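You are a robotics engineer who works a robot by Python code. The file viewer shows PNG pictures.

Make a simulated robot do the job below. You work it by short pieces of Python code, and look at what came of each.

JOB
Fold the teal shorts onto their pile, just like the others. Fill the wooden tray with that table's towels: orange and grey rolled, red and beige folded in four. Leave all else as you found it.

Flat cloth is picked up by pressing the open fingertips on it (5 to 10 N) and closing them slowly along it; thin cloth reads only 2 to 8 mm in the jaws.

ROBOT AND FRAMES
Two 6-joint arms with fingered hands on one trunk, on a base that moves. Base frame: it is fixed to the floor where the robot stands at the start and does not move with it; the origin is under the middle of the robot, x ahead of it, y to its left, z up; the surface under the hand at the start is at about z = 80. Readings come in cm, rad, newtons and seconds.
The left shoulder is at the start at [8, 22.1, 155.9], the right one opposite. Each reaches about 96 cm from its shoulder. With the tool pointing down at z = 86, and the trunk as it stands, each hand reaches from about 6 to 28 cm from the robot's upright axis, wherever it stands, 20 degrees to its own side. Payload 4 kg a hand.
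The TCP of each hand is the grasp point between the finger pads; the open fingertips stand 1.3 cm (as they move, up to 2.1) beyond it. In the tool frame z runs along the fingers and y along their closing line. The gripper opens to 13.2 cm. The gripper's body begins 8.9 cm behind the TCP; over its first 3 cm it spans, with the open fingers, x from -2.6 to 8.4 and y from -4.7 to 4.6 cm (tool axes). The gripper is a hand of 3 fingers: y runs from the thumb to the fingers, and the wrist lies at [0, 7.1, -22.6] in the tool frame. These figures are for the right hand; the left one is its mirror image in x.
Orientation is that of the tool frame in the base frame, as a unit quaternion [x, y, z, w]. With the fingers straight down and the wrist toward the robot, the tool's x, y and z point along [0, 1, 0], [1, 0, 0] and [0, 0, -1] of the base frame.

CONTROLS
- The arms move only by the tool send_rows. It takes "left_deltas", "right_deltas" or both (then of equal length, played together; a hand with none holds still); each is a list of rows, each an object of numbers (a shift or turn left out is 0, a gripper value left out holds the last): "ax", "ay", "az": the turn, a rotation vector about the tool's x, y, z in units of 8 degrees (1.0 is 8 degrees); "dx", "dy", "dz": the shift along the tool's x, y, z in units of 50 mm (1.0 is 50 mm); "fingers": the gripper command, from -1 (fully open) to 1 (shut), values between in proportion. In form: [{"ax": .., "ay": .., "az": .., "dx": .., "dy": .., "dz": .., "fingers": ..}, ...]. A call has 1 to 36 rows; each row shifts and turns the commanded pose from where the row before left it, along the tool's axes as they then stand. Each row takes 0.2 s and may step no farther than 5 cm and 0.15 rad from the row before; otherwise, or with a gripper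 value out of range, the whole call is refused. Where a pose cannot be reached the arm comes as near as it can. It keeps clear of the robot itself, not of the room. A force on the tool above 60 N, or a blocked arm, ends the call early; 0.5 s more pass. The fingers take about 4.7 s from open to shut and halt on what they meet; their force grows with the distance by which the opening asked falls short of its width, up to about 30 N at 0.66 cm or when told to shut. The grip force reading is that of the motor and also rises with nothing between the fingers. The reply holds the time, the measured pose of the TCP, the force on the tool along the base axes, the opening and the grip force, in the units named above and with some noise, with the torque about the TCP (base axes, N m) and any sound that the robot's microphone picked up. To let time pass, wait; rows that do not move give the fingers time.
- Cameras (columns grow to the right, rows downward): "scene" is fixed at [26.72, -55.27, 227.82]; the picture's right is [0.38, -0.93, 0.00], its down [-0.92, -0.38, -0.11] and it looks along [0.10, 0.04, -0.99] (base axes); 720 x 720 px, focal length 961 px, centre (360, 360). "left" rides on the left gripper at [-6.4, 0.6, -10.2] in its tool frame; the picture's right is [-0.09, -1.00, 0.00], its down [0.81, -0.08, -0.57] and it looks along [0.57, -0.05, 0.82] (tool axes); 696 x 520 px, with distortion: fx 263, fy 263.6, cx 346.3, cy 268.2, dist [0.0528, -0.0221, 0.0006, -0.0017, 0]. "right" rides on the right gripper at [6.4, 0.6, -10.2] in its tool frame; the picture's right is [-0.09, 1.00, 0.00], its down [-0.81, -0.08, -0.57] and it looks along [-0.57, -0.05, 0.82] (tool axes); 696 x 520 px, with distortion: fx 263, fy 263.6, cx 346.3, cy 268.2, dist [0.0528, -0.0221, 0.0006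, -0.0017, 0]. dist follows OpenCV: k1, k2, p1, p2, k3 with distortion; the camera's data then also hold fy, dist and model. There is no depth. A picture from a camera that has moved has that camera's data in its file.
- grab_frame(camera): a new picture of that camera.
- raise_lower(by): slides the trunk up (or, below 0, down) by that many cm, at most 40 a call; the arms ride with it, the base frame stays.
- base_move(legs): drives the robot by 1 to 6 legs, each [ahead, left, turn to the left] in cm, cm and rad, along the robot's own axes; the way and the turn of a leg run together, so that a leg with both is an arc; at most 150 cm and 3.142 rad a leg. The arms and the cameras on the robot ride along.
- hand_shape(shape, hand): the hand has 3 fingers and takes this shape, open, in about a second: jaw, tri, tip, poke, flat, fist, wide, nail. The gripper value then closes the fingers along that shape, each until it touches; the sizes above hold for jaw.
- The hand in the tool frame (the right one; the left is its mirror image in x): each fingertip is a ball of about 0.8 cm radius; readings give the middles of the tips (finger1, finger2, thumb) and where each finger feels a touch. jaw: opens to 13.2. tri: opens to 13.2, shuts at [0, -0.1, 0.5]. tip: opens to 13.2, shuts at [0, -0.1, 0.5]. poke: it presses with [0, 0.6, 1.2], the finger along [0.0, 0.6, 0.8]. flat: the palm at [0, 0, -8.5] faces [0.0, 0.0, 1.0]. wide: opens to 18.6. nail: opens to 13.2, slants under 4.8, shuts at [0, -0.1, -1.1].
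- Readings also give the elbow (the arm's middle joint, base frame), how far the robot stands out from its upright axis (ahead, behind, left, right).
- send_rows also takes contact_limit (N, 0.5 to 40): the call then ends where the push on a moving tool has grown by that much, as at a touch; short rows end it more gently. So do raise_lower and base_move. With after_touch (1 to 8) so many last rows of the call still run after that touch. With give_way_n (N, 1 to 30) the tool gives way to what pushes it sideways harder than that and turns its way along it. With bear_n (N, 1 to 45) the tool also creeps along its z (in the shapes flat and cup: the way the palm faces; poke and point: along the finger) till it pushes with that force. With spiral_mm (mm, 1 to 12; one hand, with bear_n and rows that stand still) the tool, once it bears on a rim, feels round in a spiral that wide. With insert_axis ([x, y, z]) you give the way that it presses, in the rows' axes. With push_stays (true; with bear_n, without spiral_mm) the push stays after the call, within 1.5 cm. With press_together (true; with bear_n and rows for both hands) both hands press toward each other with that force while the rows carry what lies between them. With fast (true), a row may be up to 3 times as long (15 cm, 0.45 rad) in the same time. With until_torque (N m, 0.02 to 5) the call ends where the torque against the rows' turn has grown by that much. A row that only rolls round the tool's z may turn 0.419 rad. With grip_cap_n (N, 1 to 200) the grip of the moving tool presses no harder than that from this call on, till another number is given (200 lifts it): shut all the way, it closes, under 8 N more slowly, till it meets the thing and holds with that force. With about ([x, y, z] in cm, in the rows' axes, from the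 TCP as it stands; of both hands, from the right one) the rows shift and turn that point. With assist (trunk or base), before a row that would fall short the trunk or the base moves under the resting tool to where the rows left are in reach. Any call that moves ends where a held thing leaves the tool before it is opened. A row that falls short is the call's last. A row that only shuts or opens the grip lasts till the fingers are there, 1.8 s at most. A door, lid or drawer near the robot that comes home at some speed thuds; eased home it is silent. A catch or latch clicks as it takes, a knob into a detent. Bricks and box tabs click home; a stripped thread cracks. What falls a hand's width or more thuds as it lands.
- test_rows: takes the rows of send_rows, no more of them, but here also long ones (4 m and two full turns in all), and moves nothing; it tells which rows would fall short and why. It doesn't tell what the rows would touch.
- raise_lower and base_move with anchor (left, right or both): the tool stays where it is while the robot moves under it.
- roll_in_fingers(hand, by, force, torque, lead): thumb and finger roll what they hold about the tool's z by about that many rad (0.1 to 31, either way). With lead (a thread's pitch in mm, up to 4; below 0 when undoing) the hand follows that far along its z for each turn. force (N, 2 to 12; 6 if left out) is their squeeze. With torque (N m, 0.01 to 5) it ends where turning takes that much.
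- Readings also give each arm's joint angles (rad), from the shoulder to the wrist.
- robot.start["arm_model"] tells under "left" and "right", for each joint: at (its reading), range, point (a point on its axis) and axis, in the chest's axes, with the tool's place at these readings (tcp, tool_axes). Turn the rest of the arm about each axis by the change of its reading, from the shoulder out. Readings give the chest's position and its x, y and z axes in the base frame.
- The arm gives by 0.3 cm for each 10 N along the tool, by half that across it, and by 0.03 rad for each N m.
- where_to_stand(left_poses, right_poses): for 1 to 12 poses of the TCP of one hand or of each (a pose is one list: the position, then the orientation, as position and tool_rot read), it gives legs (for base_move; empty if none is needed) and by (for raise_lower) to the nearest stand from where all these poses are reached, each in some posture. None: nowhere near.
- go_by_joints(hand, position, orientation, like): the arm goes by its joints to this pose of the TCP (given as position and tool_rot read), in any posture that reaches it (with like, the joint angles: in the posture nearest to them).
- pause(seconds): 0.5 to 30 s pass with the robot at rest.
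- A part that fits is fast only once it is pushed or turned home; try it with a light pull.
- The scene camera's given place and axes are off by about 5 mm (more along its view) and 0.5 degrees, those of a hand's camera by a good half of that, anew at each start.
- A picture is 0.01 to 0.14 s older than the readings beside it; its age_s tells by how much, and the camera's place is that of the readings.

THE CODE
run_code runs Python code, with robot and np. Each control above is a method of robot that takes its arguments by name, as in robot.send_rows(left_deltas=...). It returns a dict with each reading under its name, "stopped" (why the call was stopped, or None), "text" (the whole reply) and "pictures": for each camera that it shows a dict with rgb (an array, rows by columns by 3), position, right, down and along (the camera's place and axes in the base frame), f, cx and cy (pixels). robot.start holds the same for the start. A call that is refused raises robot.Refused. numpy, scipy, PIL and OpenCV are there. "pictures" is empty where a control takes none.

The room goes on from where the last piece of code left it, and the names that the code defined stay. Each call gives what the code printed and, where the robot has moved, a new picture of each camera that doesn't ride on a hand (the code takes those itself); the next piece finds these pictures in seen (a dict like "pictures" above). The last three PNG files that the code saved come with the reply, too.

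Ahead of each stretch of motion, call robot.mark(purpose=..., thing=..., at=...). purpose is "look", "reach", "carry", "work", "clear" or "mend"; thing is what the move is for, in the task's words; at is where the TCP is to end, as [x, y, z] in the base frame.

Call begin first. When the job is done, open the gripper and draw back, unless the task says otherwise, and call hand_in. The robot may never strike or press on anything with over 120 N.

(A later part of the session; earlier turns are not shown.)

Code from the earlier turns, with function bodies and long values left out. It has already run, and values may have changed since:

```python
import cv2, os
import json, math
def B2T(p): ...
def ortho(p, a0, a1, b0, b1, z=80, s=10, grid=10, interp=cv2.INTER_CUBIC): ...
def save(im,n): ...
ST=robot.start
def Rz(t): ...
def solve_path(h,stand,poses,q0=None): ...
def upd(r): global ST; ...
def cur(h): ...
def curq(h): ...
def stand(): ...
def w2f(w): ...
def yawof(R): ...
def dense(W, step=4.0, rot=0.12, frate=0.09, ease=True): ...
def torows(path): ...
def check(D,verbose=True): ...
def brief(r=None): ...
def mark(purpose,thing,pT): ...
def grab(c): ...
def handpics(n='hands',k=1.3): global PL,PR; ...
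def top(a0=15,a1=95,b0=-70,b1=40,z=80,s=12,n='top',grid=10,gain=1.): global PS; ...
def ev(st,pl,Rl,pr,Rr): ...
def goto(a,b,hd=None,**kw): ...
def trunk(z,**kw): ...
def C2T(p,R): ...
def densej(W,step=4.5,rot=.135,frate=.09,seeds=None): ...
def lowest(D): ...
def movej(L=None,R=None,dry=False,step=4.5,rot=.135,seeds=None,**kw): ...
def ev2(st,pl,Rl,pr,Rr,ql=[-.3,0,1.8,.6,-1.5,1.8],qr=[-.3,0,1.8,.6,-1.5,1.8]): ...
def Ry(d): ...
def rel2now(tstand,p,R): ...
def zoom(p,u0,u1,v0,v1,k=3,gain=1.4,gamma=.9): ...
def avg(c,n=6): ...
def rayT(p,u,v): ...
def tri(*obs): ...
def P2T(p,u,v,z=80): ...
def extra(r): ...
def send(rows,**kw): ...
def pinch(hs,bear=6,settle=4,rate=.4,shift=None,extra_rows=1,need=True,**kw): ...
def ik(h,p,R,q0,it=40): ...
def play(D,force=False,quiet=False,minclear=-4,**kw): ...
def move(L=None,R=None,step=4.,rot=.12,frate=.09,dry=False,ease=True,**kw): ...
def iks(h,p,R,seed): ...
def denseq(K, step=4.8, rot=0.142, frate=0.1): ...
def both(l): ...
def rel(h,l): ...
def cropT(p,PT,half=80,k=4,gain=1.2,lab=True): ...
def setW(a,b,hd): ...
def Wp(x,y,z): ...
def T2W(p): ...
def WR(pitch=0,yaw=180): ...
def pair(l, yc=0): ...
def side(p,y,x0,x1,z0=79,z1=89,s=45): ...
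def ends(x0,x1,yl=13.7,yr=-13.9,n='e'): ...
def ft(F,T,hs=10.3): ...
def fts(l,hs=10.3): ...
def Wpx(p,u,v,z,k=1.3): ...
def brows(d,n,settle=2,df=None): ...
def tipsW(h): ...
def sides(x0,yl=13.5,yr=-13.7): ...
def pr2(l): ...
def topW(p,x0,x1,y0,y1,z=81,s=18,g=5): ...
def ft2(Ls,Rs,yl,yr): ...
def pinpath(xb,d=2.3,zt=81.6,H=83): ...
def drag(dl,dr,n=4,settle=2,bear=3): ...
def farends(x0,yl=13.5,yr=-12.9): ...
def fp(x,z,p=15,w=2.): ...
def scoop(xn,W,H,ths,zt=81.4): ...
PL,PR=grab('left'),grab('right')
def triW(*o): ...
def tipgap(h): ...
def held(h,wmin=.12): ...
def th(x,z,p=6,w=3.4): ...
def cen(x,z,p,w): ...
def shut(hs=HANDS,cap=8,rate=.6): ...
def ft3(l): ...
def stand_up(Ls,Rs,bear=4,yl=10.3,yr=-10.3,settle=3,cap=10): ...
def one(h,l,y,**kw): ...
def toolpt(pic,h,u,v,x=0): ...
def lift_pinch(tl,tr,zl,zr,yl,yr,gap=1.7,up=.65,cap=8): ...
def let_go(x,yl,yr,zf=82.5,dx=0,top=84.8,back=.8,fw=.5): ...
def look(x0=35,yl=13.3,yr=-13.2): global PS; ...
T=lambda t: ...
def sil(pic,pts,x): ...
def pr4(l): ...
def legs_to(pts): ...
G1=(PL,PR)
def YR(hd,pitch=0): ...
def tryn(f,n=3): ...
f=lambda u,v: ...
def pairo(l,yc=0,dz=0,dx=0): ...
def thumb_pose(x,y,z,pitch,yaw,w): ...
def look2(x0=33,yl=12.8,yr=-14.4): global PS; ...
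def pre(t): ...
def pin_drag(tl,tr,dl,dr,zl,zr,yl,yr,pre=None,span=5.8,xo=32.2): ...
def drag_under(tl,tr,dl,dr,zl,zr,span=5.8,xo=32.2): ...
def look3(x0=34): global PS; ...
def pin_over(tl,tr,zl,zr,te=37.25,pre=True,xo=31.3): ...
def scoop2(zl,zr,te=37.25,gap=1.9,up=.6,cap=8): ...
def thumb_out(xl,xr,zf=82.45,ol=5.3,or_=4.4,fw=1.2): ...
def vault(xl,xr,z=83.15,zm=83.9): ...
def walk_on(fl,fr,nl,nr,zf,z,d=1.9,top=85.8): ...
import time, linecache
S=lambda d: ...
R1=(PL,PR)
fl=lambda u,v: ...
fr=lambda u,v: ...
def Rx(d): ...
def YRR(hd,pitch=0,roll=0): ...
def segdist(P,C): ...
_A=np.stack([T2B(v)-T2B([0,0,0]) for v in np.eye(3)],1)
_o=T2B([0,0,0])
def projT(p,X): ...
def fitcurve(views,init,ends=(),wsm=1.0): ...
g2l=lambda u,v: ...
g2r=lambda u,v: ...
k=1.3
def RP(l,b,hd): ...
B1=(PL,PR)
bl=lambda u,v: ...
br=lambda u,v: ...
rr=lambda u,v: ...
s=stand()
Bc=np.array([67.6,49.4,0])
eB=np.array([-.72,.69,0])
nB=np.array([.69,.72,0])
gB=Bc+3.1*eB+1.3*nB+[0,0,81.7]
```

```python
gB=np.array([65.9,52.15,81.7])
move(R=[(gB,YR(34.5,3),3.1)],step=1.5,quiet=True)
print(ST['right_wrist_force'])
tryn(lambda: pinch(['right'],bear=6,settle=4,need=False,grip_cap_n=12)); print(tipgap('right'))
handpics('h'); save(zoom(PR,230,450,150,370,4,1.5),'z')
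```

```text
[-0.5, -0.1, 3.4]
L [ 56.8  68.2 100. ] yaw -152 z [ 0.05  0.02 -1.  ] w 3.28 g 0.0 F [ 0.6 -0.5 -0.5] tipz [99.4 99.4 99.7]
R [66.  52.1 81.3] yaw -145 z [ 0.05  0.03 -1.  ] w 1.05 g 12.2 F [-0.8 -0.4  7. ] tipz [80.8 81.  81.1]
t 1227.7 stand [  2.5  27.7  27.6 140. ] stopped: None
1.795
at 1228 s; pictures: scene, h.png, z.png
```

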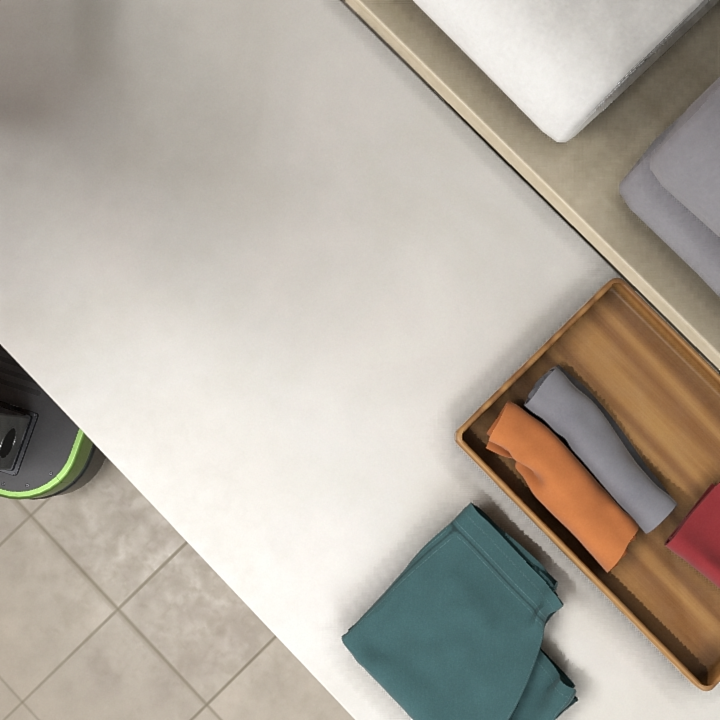

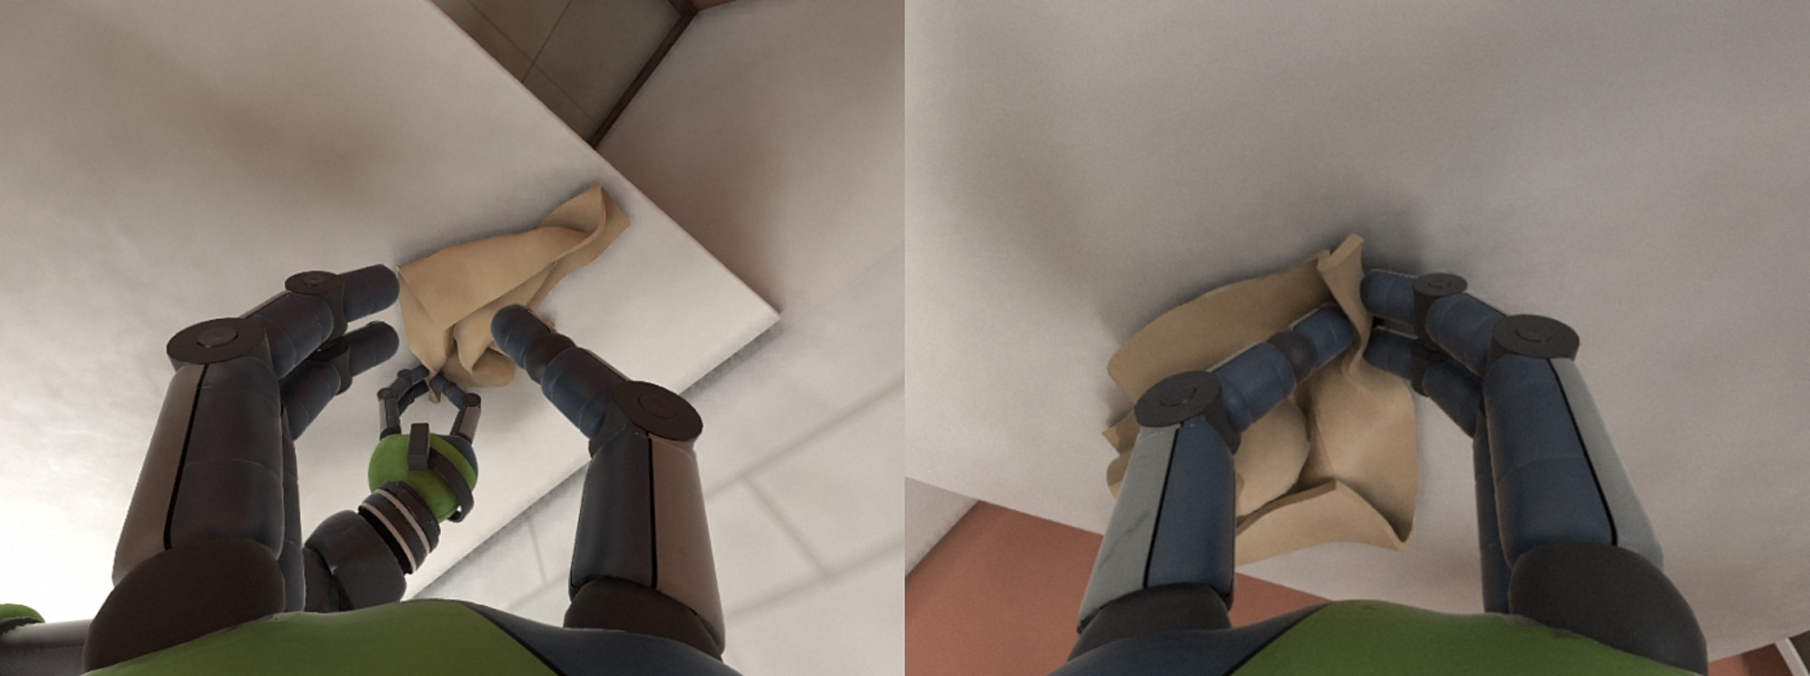

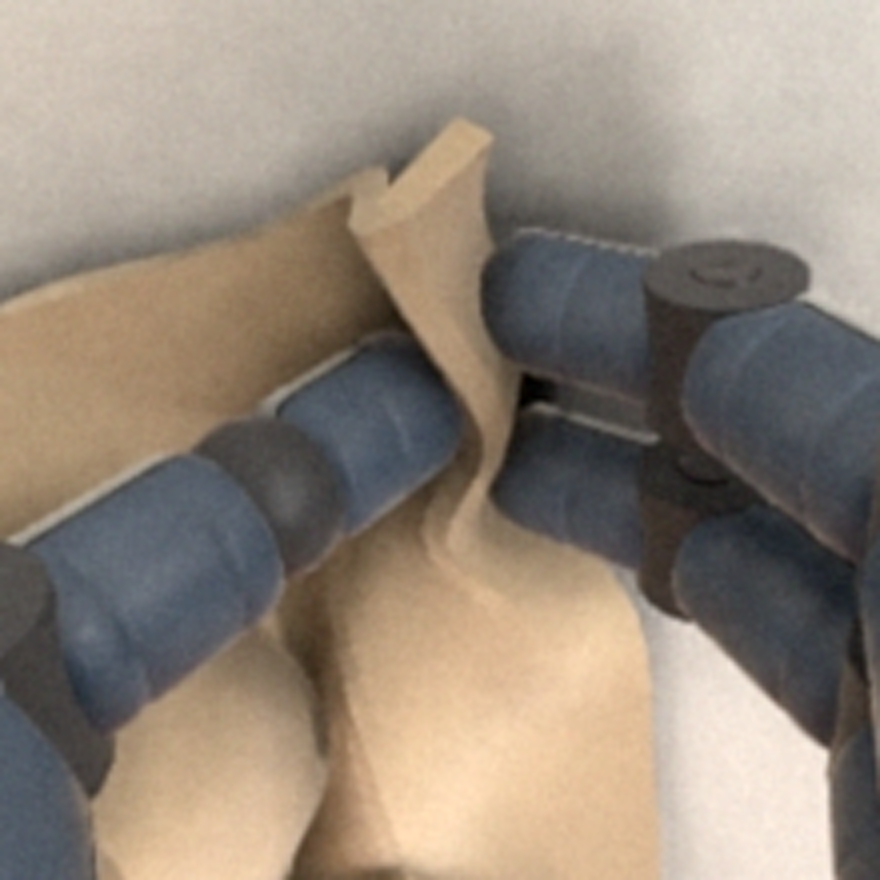

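```python
mark('work','beige towel',[62,45,104])
move(R=[([65.7,51.8,85],YR(33,3)),([64,49.5,95],YR(30,8)),([62,46,103.5],YR(27,14))],step=[1.5,2.5,2.5])
print(tipgap('right'))
handpics('h'); B3=(PL,PR)
```

```text
13 rows {'right': 'err 0.01@13 marg 0.04 jump 0.10 zlink 104 q [-0.26, 0.27, 1.99, -0.22, -1.34, -2.93]'} clear 8.8@8
L [ 56.8  68.2 100. ] yaw -152 z [ 0.05  0.02 -1.  ] w 3.28 g 0.0 F [ 0.7 -0.3 -0.3] tipz [99.4 99.4 99.7]
R [ 62.   46.  103.2] yaw -153 z [ 0.21  0.11 -0.97] w 0.97 g 12.0 F [-0.5 -0.1  1.7] tipz [102.6 102.8 103.2]
t 1230.8 stand [  2.5  27.7  27.6 140. ] stopped: None
1.7149999999999999
at 1231 s; pictures: scene, h.png
```

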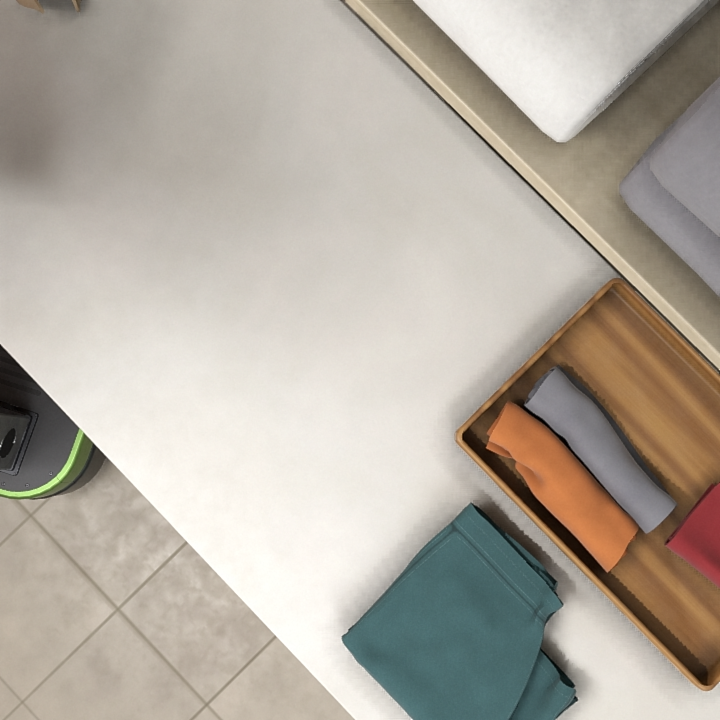

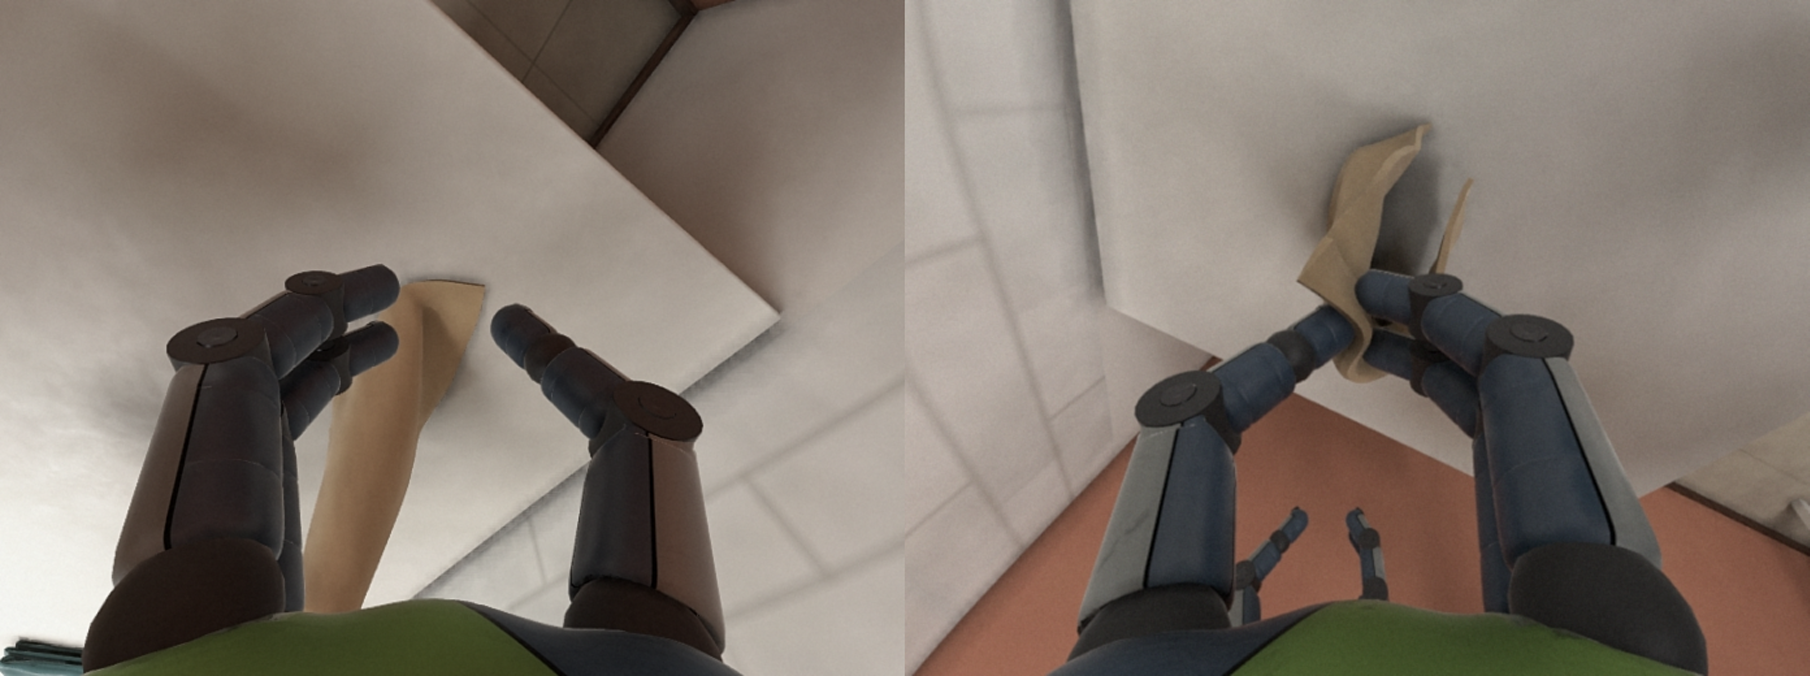

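```python
PS=grab('scene')
print('A',tri((PR,(1470-905)/k,180/k),(PS,20,8)),'C',tri((PR,(1427-905)/k,124/k),(PS,75,11)))
print('D',P2T(PL,485/k,287/k,80.3))
S1=(-9,29,-45,140); setW(-9,29,-45)
def HS(hd,pitch,spin): return YR(hd,pitch)@Rz(-math.radians(spin))
print(HS(0,0,90).round(2),YR(90).round(2))
for x,y,z in ((62,-6,114),(66,-4,114),(70,-4,114),(66,-4,119)):
    o=[]
    for hd in (-60,-75,-90,-105):
        r=solve_path('right',S1,[(Wp(x,y,z),YR(-45+hd,0))],q0=[-.3,.3,1.9,-.3,-1.5,-2.9-math.radians(hd)]); o.append('%.2f'%r[1]+str(r[0][0].round(2)) if r else '-')
    print('R',x,y,z,o[0],o[2],o[3])
for x,y,z in ((60,0,92),(64,2,92)):
  for p in (55,70):
    o=[]
    for hd in (0,-15):
        r=solve_path('left',S1,[(Wp(x,y,z),HS(-45+hd,p,90))],q0=[-.3,0,1.8,-.3,-.5,-1.4]); o.append('%.2f'%r[1]+str(r[0][0].round(2)) if r else '-')
    print('L',x,y,z,p,o)
print(robot.start['arm_model']['left']['range'])
```

```text
A (array([58. , 43.2, 87.9]), [1.46, 1.46]) C (array([63.3, 41.7, 80.8]), [0.24, 0.24])
D [64.6 64.2 80.3]
[[ 1. -0.  0.]
 [-0. -1.  0.]
 [ 0.  0. -1.]] [[ 1. -0.  0.]
 [-0. -1.  0.]
 [ 0.  0. -1.]]
R 62 -6 114 - - -
R 66 -4 114 - - -
R 70 -4 114 0.08[-0.39  0.94  1.2  -0.74 -1.93 -2.05] - -
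R 66 -4 119 - - -
L 60 0 92 55 ['0.42[-0.71  0.16  1.55 -1.11 -1.58 -0.58]', '0.71[-0.64  0.05  1.69 -1.03 -1.3  -0.76]']
L 60 0 92 70 ['0.52[-0.76  0.11  1.46 -1.3  -1.49 -0.26]', '0.85[-0.66 -0.01  1.61 -1.27 -1.16 -0.38]']
L 64 2 92 55 ['0.51[-0.62  0.22  1.48 -1.1  -1.5  -0.61]', '0.79[-0.54  0.11  1.62 -1.01 -1.22 -0.8 ]']
L 64 2 92 70 ['0.61[-0.66  0.16  1.4  -1.3  -1.39 -0.27]', '0.95[-0.56  0.05  1.55 -1.25 -1.06 -0.41]']
[[-1.8675, 1.8675], [-1.15192, 2.16421], [0.0, 0.0], [0.03491, 2.56563], [-2.86234, 2.86234], [-2.00713, 2.00713], [-3.00197, 3.00197]]
at 1232 s; pictures: none, as the robot has not moved
```

```python
for ch in (150,155):
  S1=(-9,29,-45,ch)
  for x,y,z in ((62,-4,114),(66,-4,114),(66,-8,114)):
    o=[]
    for hd in (-75,-90,-105):
        r=solve_path('right',S1,[(Wp(x,y,z),YR(-45+hd,0))],q0=[-.3,.6,1.4,-.6,-1.5,-2.9-math.radians(hd)]); o.append('%.2f'%r[1]+str(r[0][0].round(2)) if r else '-')
    print(ch,'R',x,y,z,o)
  for x,y,z in ((62,0,92),(66,0,92)):
    o=[]
    for p in (55,68):
        r=solve_path('left',S1,[(Wp(x,y,z),HS(-45-5,p,90))],q0=[-.3,0,1.8,-.3,-.5,-1.4]); o.append('%.2f'%r[1]+str(r[0][0].round(2)) if r else '-')
    print(ch,'L',x,y,z,o)
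print(ST['trunk travel left (down, up)'])
```

```text
150 R 62 -4 114 ['-', '-', '-']
150 R 66 -4 114 ['0.01[-0.42  0.77  1.23 -0.77 -1.99 -1.74]', '-', '-']
150 R 66 -8 114 ['0.02[-0.36  0.73  1.31 -0.77 -1.98 -1.82]', '-', '-']
150 L 62 0 92 ['0.68[-0.66  0.2   1.21 -1.14 -1.33 -0.37]', '0.73[-0.7   0.19  1.09 -1.35 -1.28 -0.03]']
150 L 66 0 92 ['0.74[-0.61  0.3   1.07 -1.15 -1.26 -0.35]', '0.79[-0.64  0.29  0.94 -1.37 -1.22  0.  ]']
155 R 62 -4 114 ['0.02[-0.45  0.62  1.35 -0.76 -1.99 -1.7 ]', '-', '-']
155 R 66 -4 114 ['0.10[-0.42  0.73  1.15 -0.74 -1.91 -1.66]', '-', '-']
155 R 66 -8 114 ['0.11[-0.36  0.68  1.24 -0.74 -1.9  -1.73]', '-', '-']
155 L 62 0 92 ['0.75[-0.66  0.26  0.97 -1.19 -1.26 -0.2 ]', '0.76[-0.7   0.28  0.79 -1.41 -1.24  0.18]']
155 L 66 0 92 ['0.75[-0.61  0.38  0.79 -1.22 -1.19 -0.15]', '0.51[-0.64  0.43  0.55 -1.47 -1.18  0.27]']
[-65.3, 18.7]
at 1232 s; pictures: none, as the robot has not moved
```

```python
for ch in (143,150):
  S1=(-9,29,-45,ch)
  for x,y,z in ((66,-6,114),):
   for p in (15,25,35):
    o=[]
    for sp in (-60,-75,-90,-105):
        r=solve_path('right',S1,[(Wp(x,y,z),HS(-45,p,sp))],q0=[-.3,.6,1.4,-.6,-1.5,-2.9-math.radians(sp)]); o.append('%.2f'%r[1] if r else '-')
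    print(ch,'R',x,y,z,p,o)
save(np.hstack([zoom(B3[1],270,470,80,310,4,1.5),cv2.resize(zoom(B3[0],215,415,200,480,4,1.5),(657,920))]),'z')
```

```text
143 R 66 -6 114 15 ['0.17', '0.03', '-', '-']
143 R 66 -6 114 25 ['0.29', '0.13', '-', '-']
143 R 66 -6 114 35 ['0.41', '0.25', '0.09', '-']
150 R 66 -6 114 15 ['0.28', '0.13', '-', '-']
150 R 66 -6 114 25 ['0.39', '0.23', '0.08', '-']
150 R 66 -6 114 35 ['0.52', '0.35', '0.19', '0.04']
at 1232 s; pictures: z.png
```

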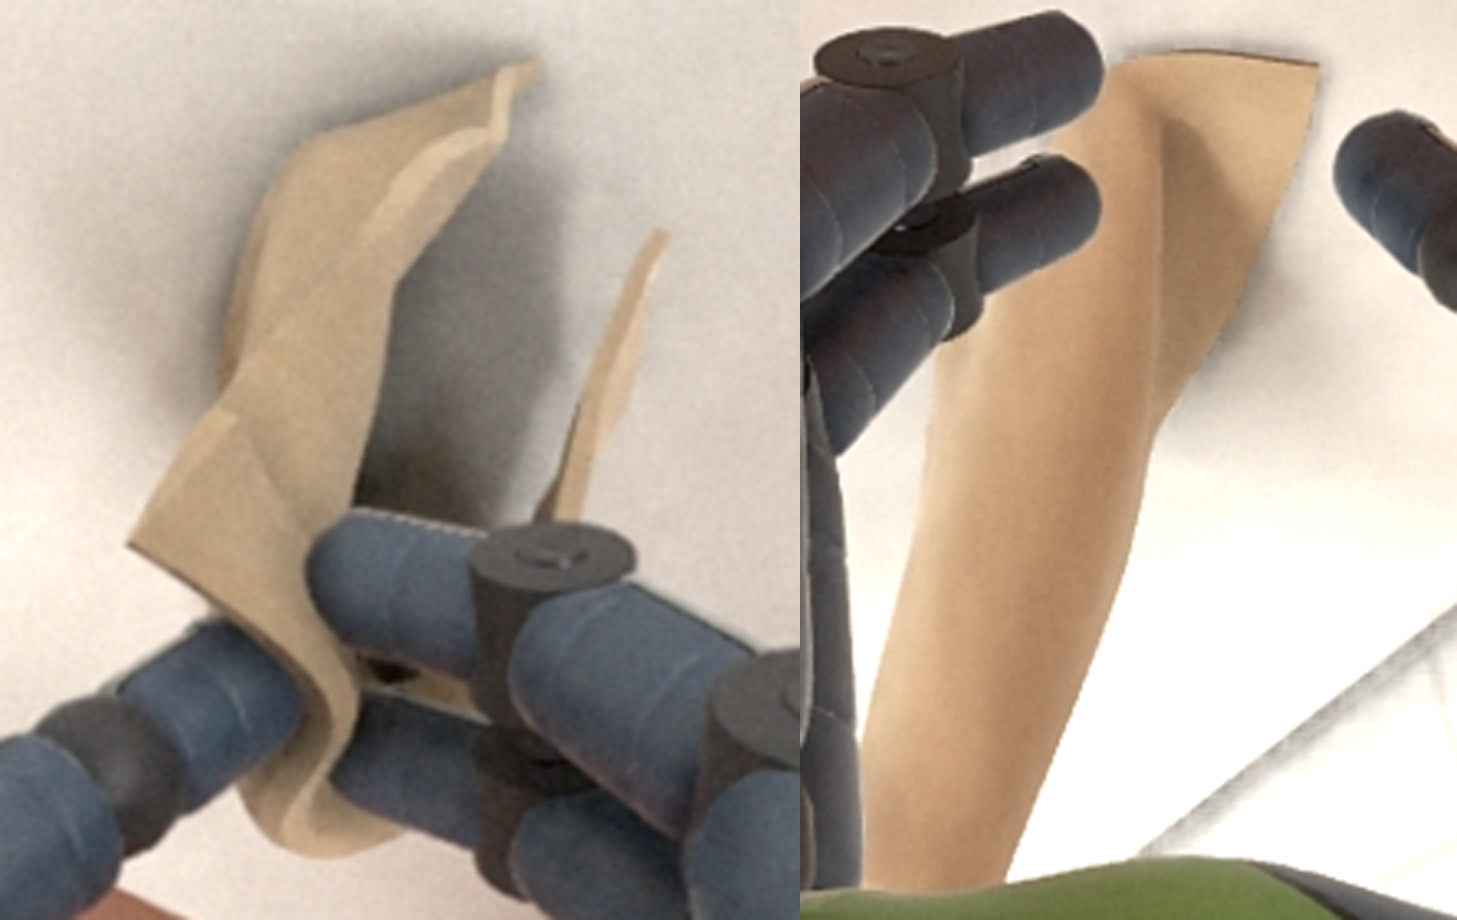

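```python
s=stand(); setW(*s[:3]); hd=s[2]
mark('carry','beige towel',[33.5,-22,114])
trunk(152)
move(R=[(Wp(66,-6,120),HS(hd,32,-85))],L=[(Wp(56,16,110),HS(hd,35,45),5)],step=3)
print(tipgap('right'))
legs_to([(-9,29,-45)])
s=stand(); setW(*s[:3]); hd=s[2]
handpics('h'); PS=grab('scene'); save(zoom(PS,0,300,220,520,3,1.1),'z')
```

```text
L [ 56.9  68.2 111.9] yaw -152 z [ 0.05  0.02 -1.  ] w 3.28 g 0.1 F [ 0.8 -0.3 -0.9] tipz [111.3 111.3 111.6]
R [ 62.   45.9 115.2] yaw -153 z [ 0.21  0.11 -0.97] w 0.97 g 11.8 F [-1.1 -0.6  1.2] tipz [114.5 114.7 115.2]
t 1233.5 stand [  2.5  27.7  27.6 152. ] stopped: None
15 rows {'left': 'err 0.01@1 marg 0.08 jump 0.10 zlink 114 q [-0.34, -0.09, 2.1, -0.87, -1.17, -1.86]', 'right': 'err 0.00@0 marg 0.12 jump 0.12 zlink 117 q [-0.47, 0.51, 1.71, -0.94, -1.86, -1.44]'} clear 3.9@15
L [ 44.7  67.9 110.1] yaw -102 z [ 0.51  0.26 -0.82] w 4.8 g 0.1 F [ 0.3  0.  -1.7] tipz [107.8 108.8 111. ]
R [ 63.7  53.  120.1] yaw 122 z [ 0.47  0.24 -0.85] w 0.9 g 12.4 F [-1.8 -0.3  1.8] tipz [119.2 120.5 120.1]
t 1237.3 stand [  2.5  27.7  27.6 152. ] stopped: None
1.555
L [ 41.9   0.5 110. ] yaw -175 z [ 0.4  -0.41 -0.82] w 4.8 g 0.1 F [-0.4  0.2 -1.6] tipz [107.8 108.7 110.9]
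R [ 33.3 -22.2 120.1] yaw 49 z [ 0.37 -0.38 -0.85] w 0.9 g 12.5 F [-0.8  1.3  2.3] tipz [119.2 120.5 120. ]
t 1241.1 stand [ -9.1  28.9 -45.4 152. ] stopped: None
at 1242 s; pictures: scene, h.png, z.png
```

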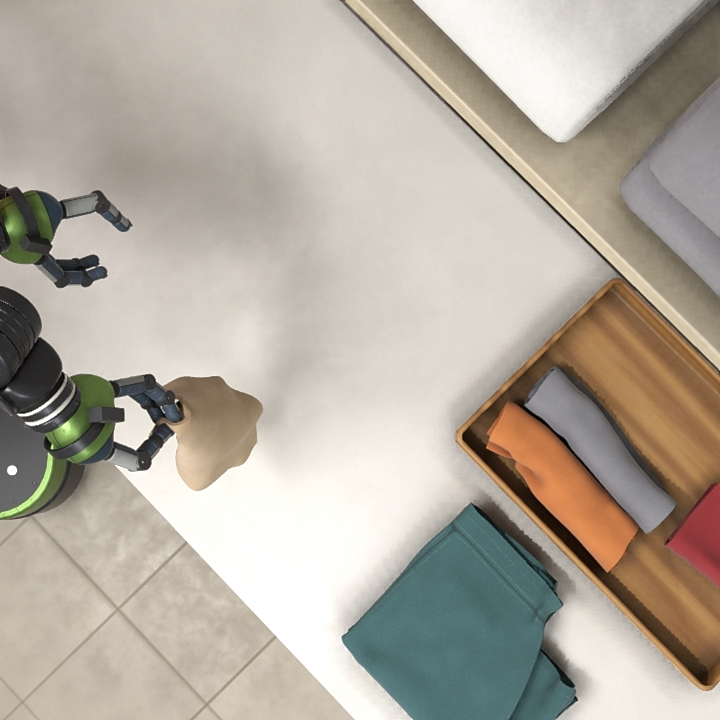

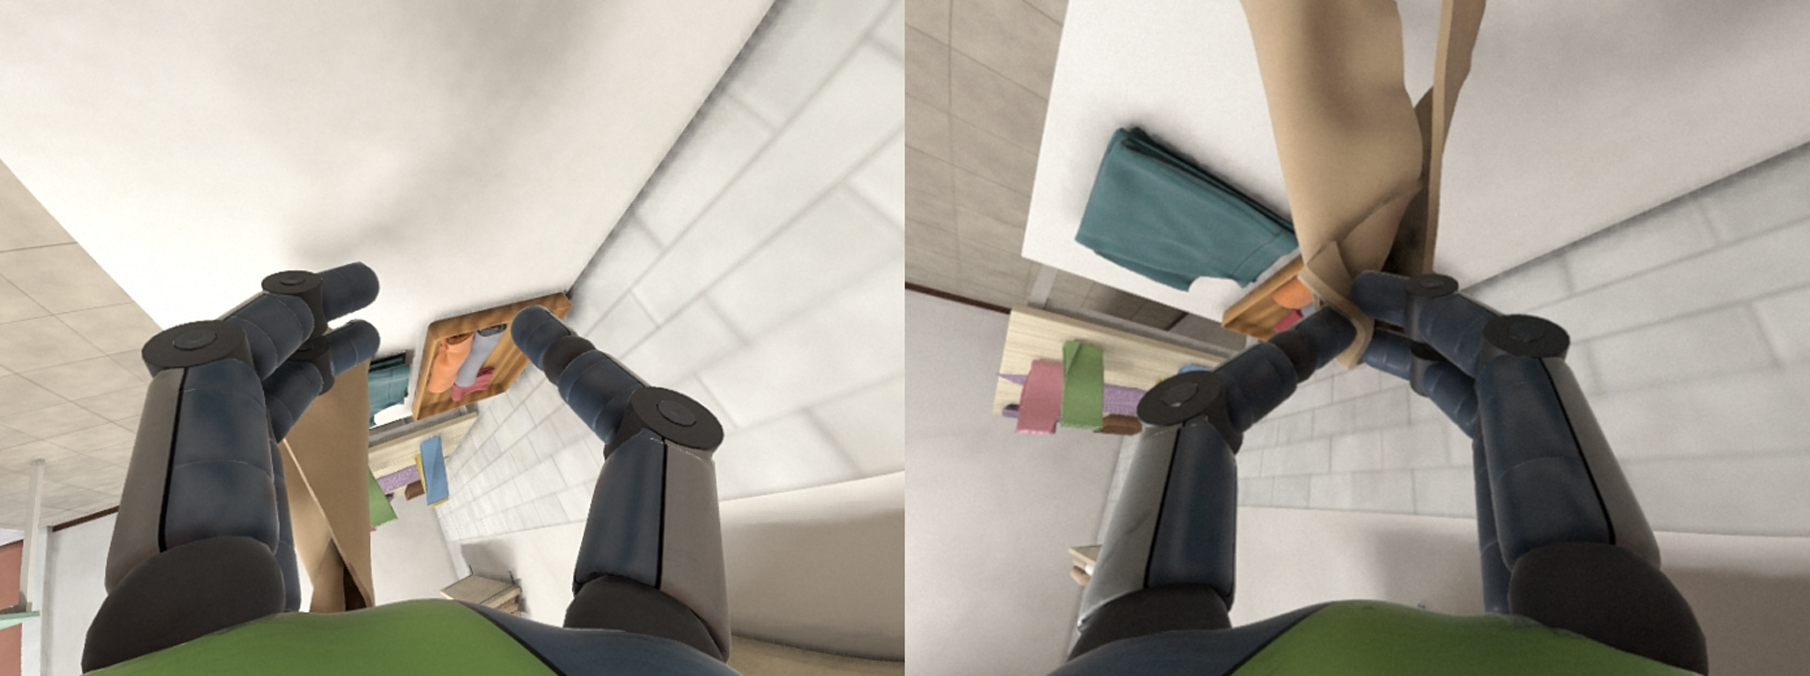

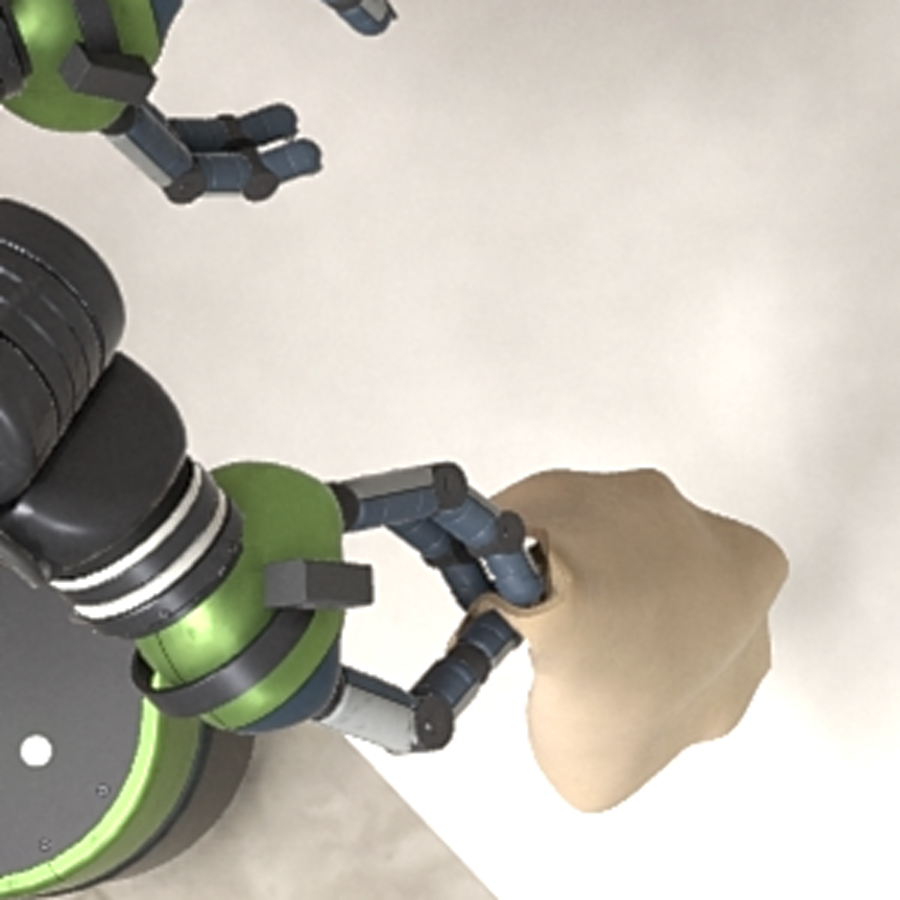

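```python
mark('reach','beige towel',Wp(64,-2,93))
move(R=[(Wp(66,-6,115),HS(hd,32,-85))],L=[(Wp(53,6,102),HS(hd-5,55,75),5),(Wp(53,-1,97),HS(hd-5,65,90),5)],step=3)
r=upd(robot.pause(seconds=1.0))
handpics('h'); PS=grab('scene'); save(zoom(PS,0,300,220,520,3,1.1),'z'); B4=(PL,PR,PS)
```

```text
Traceback (most recent call last):
  File "code375", line 2, in <module>
    move(R=[(Wp(66,-6,115),HS(hd,32,-85))],L=[(Wp(53,6,102),HS(hd-5,55,75),5),(Wp(53,-1,97),HS(hd-5,65,90),5)],step=3)
    ~~~~^^^^^^^^^^^^^^^^^^^^^^^^^^^^^^^^^^^^^^^^^^^^^^^^^^^^^^^^^^^^^^^^^^^^^^^^^^^^^^^^^^^^^^^^^^^^^^^^^^^^^^^^^^^^^^
  File "code50", line 16, in move
    D=dense({h:w for h,w in (('left',L),('right',R)) if w is not None},step,rot,frate,ease)
  File "code11", line 34, in dense
    dur=[max(max(np.linalg.norm(k[i+1][0]-k[i][0])/steps[i],np.linalg.norm(rlog(k[i][1].T@k[i+1][1]))/rot,abs(k[i+1][2]-k[i][2])/frate,.3) for k in K.values()) for i in range(n-1)]
         ~~~^^^^^^^^^^^^^^^^^^^^^^^^^^^^^^^^^^^^^^^^^^^^^^^^^^^^^^^^^^^^^^^^^^^^^^^^^^^^^^^^^^^^^^^^^^^^^^^^^^^^^^^^^^^^^^^^^^^^^^^^^^^^^^^^^^^^^^^^^^^^^^^^^^^
  File "code11", line 34, in <genexpr>
    dur=[max(max(np.linalg.norm(k[i+1][0]-k[i][0])/steps[i],np.linalg.norm(rlog(k[i][1].T@k[i+1][1]))/rot,abs(k[i+1][2]-k[i][2])/frate,.3) for k in K.values()) for i in range(n-1)]
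                                ~^^^^^
IndexError: list index out of range
at 1242 s; pictures: none, as the robot has not moved
```

```python
move(R=[(Wp(66,-6,117),HS(hd,32,-85)),(Wp(66,-6,115),HS(hd,32,-85))],L=[(Wp(53,6,102),HS(hd-5,55,75),5),(Wp(53,-1,97),HS(hd-5,65,90),5)],step=3)
r=upd(robot.pause(seconds=1.0))
handpics('h'); PS=grab('scene'); save(zoom(PS,0,300,220,520,3,1.1),'z'); B4=(PL,PR,PS)
```

```text
10 rows {'left': 'err 0.00@3 marg 0.47 jump 0.22 zlink 107 q [-0.87, 0.01, 1.44, -1.25, -1.5, -0.19]', 'right': 'err 0.01@8 marg 0.15 jump 0.01 zlink 120 q [-0.46, 0.45, 1.66, -0.91, -1.78, -1.34]'} clear 1.7@6
L [27.4 -9.5 97. ] yaw -140 z [ 0.58 -0.7  -0.42] w 4.8 g 0.1 F [-0.2  1.4 -2.7] tipz [95.7 97.8 96.7]
R [ 32.9 -22.4 115. ] yaw 49 z [ 0.37 -0.38 -0.85] w 0.9 g 12.2 F [-0.5  2.   2.9] tipz [114.1 115.4 114.9]
t 1247.7 stand [ -9.1  28.9 -45.4 152. ] stopped: None
at 1249 s; pictures: scene, h.png, z.png
```

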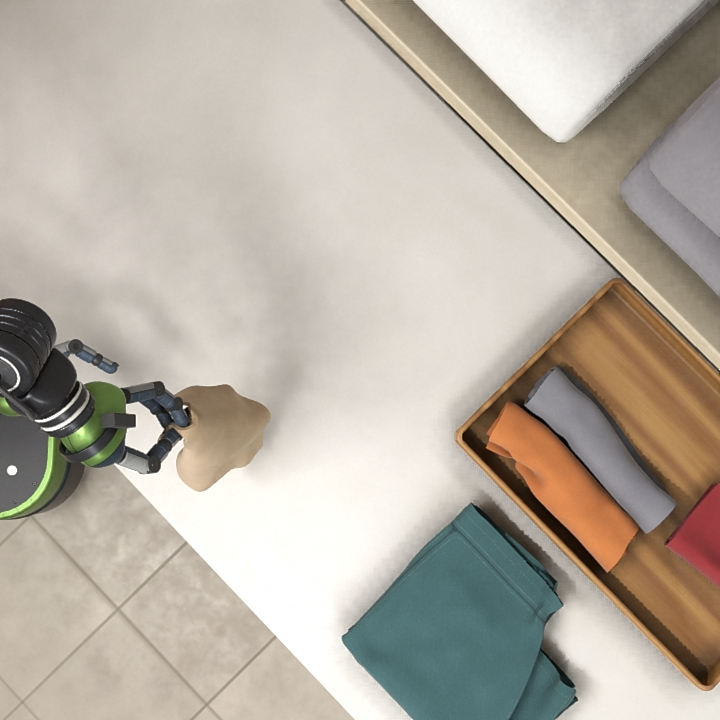

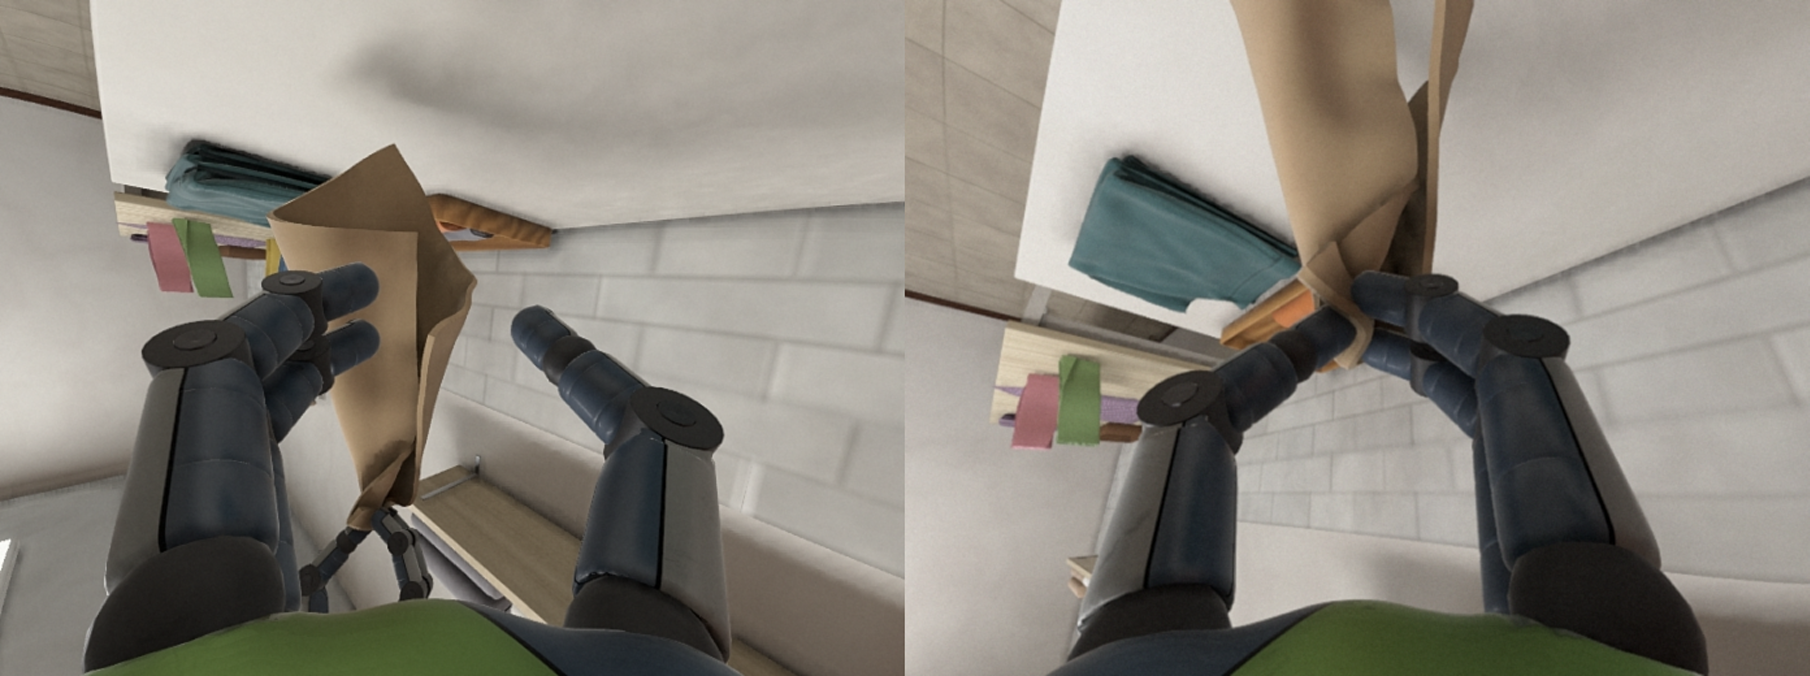

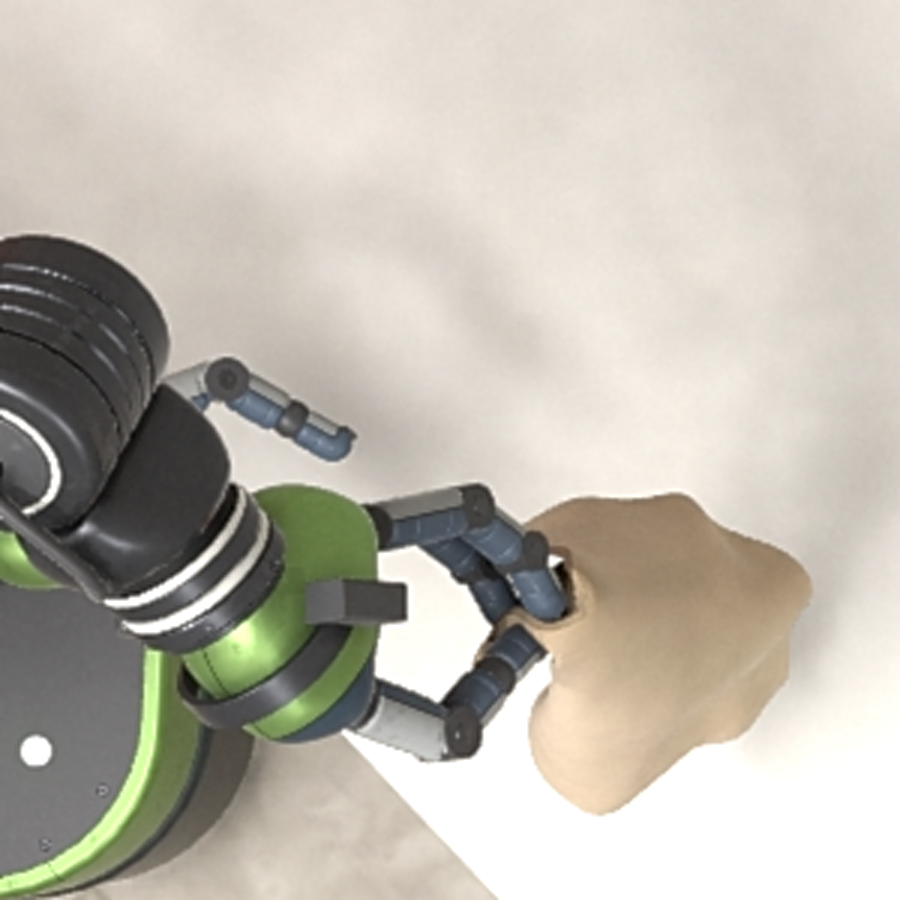

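```python
save(np.hstack([zoom(PL,260,400,150,400,3.6,1.4),zoom(PR,330,470,0,250,3.6,1.4)]),'z')
o,d=rayT(PL,430/k,335/k); d/=np.linalg.norm(d)
for t in np.arange(14,27,1.5):
    X=o+t*d; print(t,T2W(X).round(1),(projT(PR,X)[0]*k+[905,0]).round(),(projT(PS,X)[0]-[0,220]).round()*3,np.linalg.norm(X-cur('right')[0]).round(1))
```

```text
14.0 [54.8 -1.9 97.4] [-12095. -13000.] [348. 537.] 21.3
15.5 [56.2 -2.1 97.6] [-12095. -13000.] [381. 540.] 20.3
17.0 [57.7 -2.2 97.8] [-12095. -13000.] [411. 543.] 19.5
18.5 [59.2 -2.4 98. ] [1454. -172.] [444. 546.] 18.7
20.0 [60.7 -2.5 98.2] [1444. -115.] [474. 549.] 18.0
21.5 [62.2 -2.6 98.5] [1434.  -60.] [507. 552.] 17.4
23.0 [63.6 -2.8 98.7] [1425.  -12.] [540. 558.] 16.9
24.5 [65.1 -2.9 98.9] [1417.   31.] [573. 561.] 16.5
26.0 [66.6 -3.1 99.1] [1410.   68.] [603. 564.] 16.2
at 1249 s; pictures: z.png
```

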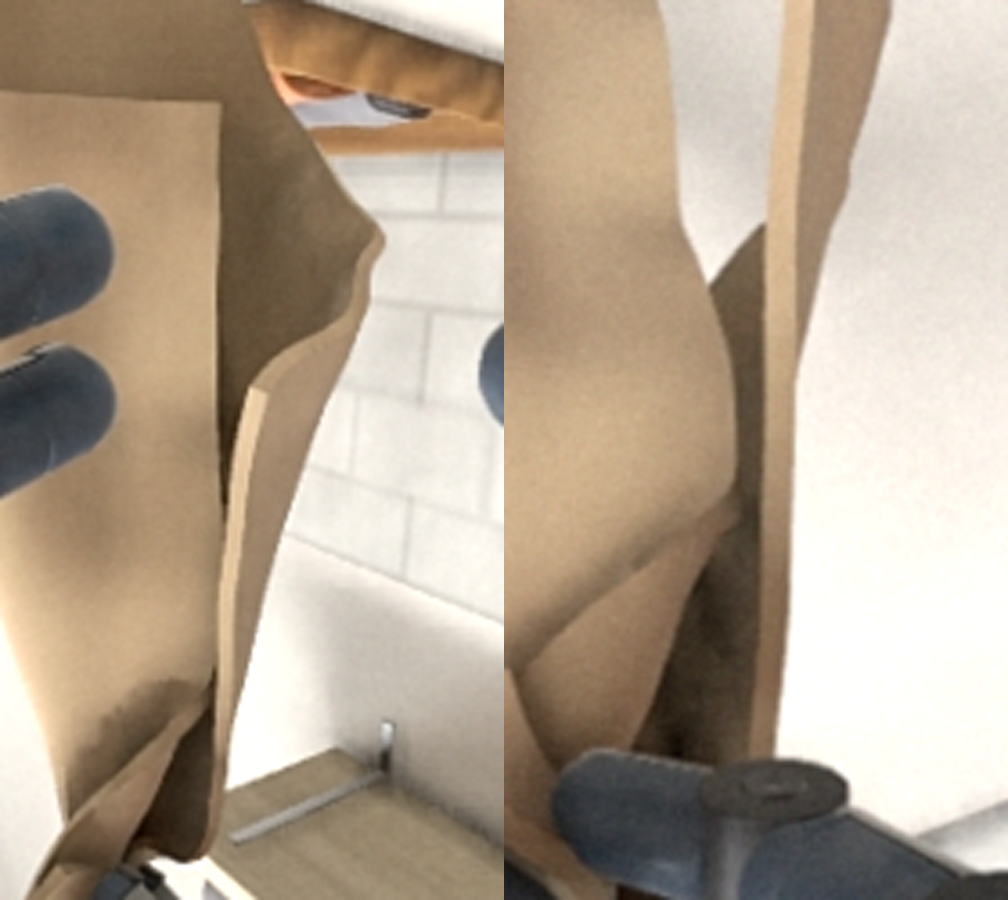

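```python
def moved_cam(pic,p_now,R_now,p_new,R_new):
    q=dict(pic); Ai=np.linalg.inv(_A); M=_A@R_new@R_now.T@Ai
    c=Ai@(np.array(pic['position'])-_o); c2=p_new+R_new@R_now.T@(c-p_now)
    q['position']=(_A@c2+_o)
    for n in ('right','down','along'): q[n]=M@np.array(pic[n])
    return q
pn,Rn=cur('left')
P0=moved_cam(PL,pn,Rn,np.array([41.9,0.5,110.0-5.1]),HS(hd,35,45))
print(triW((PL,430/k,335/k),(P0,287/k,441/k)))
print('C',[T2W(rayT(PL,417/k,233/k)[0]+t*rayT(PL,417/k,233/k)[1]/np.linalg.norm(rayT(PL,417/k,233/k)[1])).round(1) for t in (18,21,24)])
for uv in ((470,303),(475,282),(393,145),(270,215),(422,380)):
    o,d=rayT(PL,uv[0]/k,uv[1]/k); d/=np.linalg.norm(d); print(uv,[T2W(o+t*d).round(1).tolist() for t in (20,24,28,32)])
save(topW(PS,54,82,-18,4,95,30,2),'t')
```

```text
(array([63.8, -3.3, 99.4]), [0.85, 0.85])
C [array([58.6, -3.3, 93. ]), array([61.5, -3.7, 92.5]), array([64.5, -4.2, 92.1])]
(470, 303) [[61.0, -0.3, 96.2], [64.9, -0.3, 96.4], [68.9, -0.2, 96.5], [72.9, -0.2, 96.7]]
(475, 282) [[61.0, -0.2, 95.0], [65.0, -0.1, 94.9], [69.0, 0.0, 94.9], [73.0, 0.1, 94.8]]
(393, 145) [[59.4, -4.8, 88.8], [63.0, -5.7, 87.5], [66.7, -6.5, 86.2], [70.4, -7.3, 84.9]]
(270, 215) [[58.2, -10.4, 92.7], [61.7, -12.3, 92.2], [65.1, -14.3, 91.7], [68.6, -16.2, 91.1]]
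(422, 380) [[60.1, -2.7, 100.8], [63.9, -3.2, 101.9], [67.8, -3.6, 103.0], [71.6, -4.0, 104.0]]
at 1249 s; pictures: t.png
```

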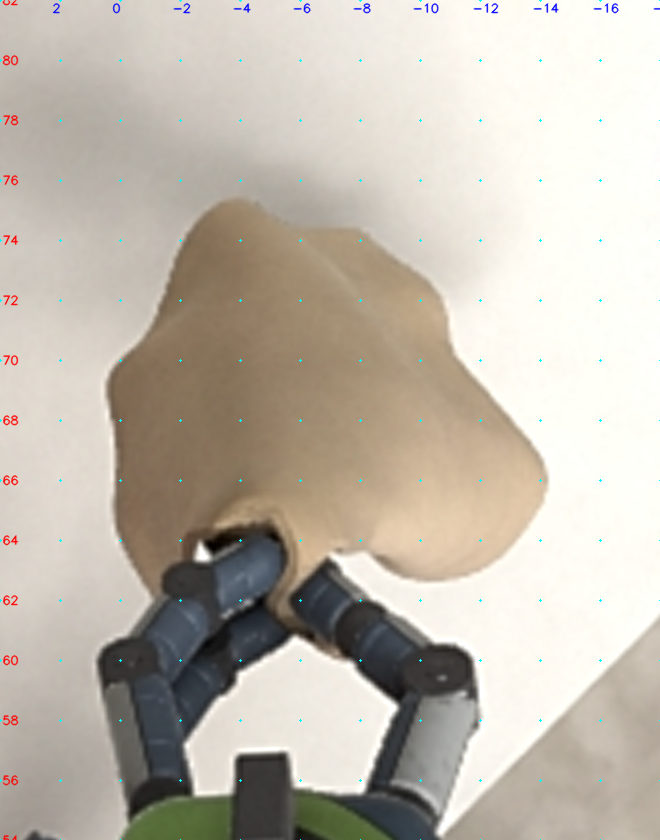

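```python
ims=[]
for i in range(5):
    p=grab('left'); ims.append(zoom(p,300,380,160,300,4,1.4)); time.sleep(.22)
save(np.hstack(ims),'s')
RA=HS(hd,68,90)
move(L=[(Wp(57.8,-2.3,101.6),RA,3.6)],step=1.8)
handpics('h'); save(zoom(PL,260,440,150,400,3.6,1.4),'z'); B5=(PL,PR)
```

```text
6 rows {'left': 'err 0.00@6 marg 0.45 jump 0.03 zlink 107 q [-0.83, 0.14, 1.38, -1.28, -1.55, -0.21]'} clear -0.2@6
L [ 29.9 -13.9 101.6] yaw -135 z [ 0.65 -0.66 -0.38] w 3.51 g 0.0 F [-0.5  2.1 -3.3] tipz [100.4 102.6 101.4]
R [ 32.9 -22.4 115. ] yaw 49 z [ 0.37 -0.38 -0.85] w 0.9 g 12.2 F [-0.3  1.6  3.2] tipz [114.1 115.4 114.9]
t 1250.4 stand [ -9.1  28.9 -45.4 152. ] stopped: None
at 1250 s; pictures: scene, s.png, h.png, z.png
```

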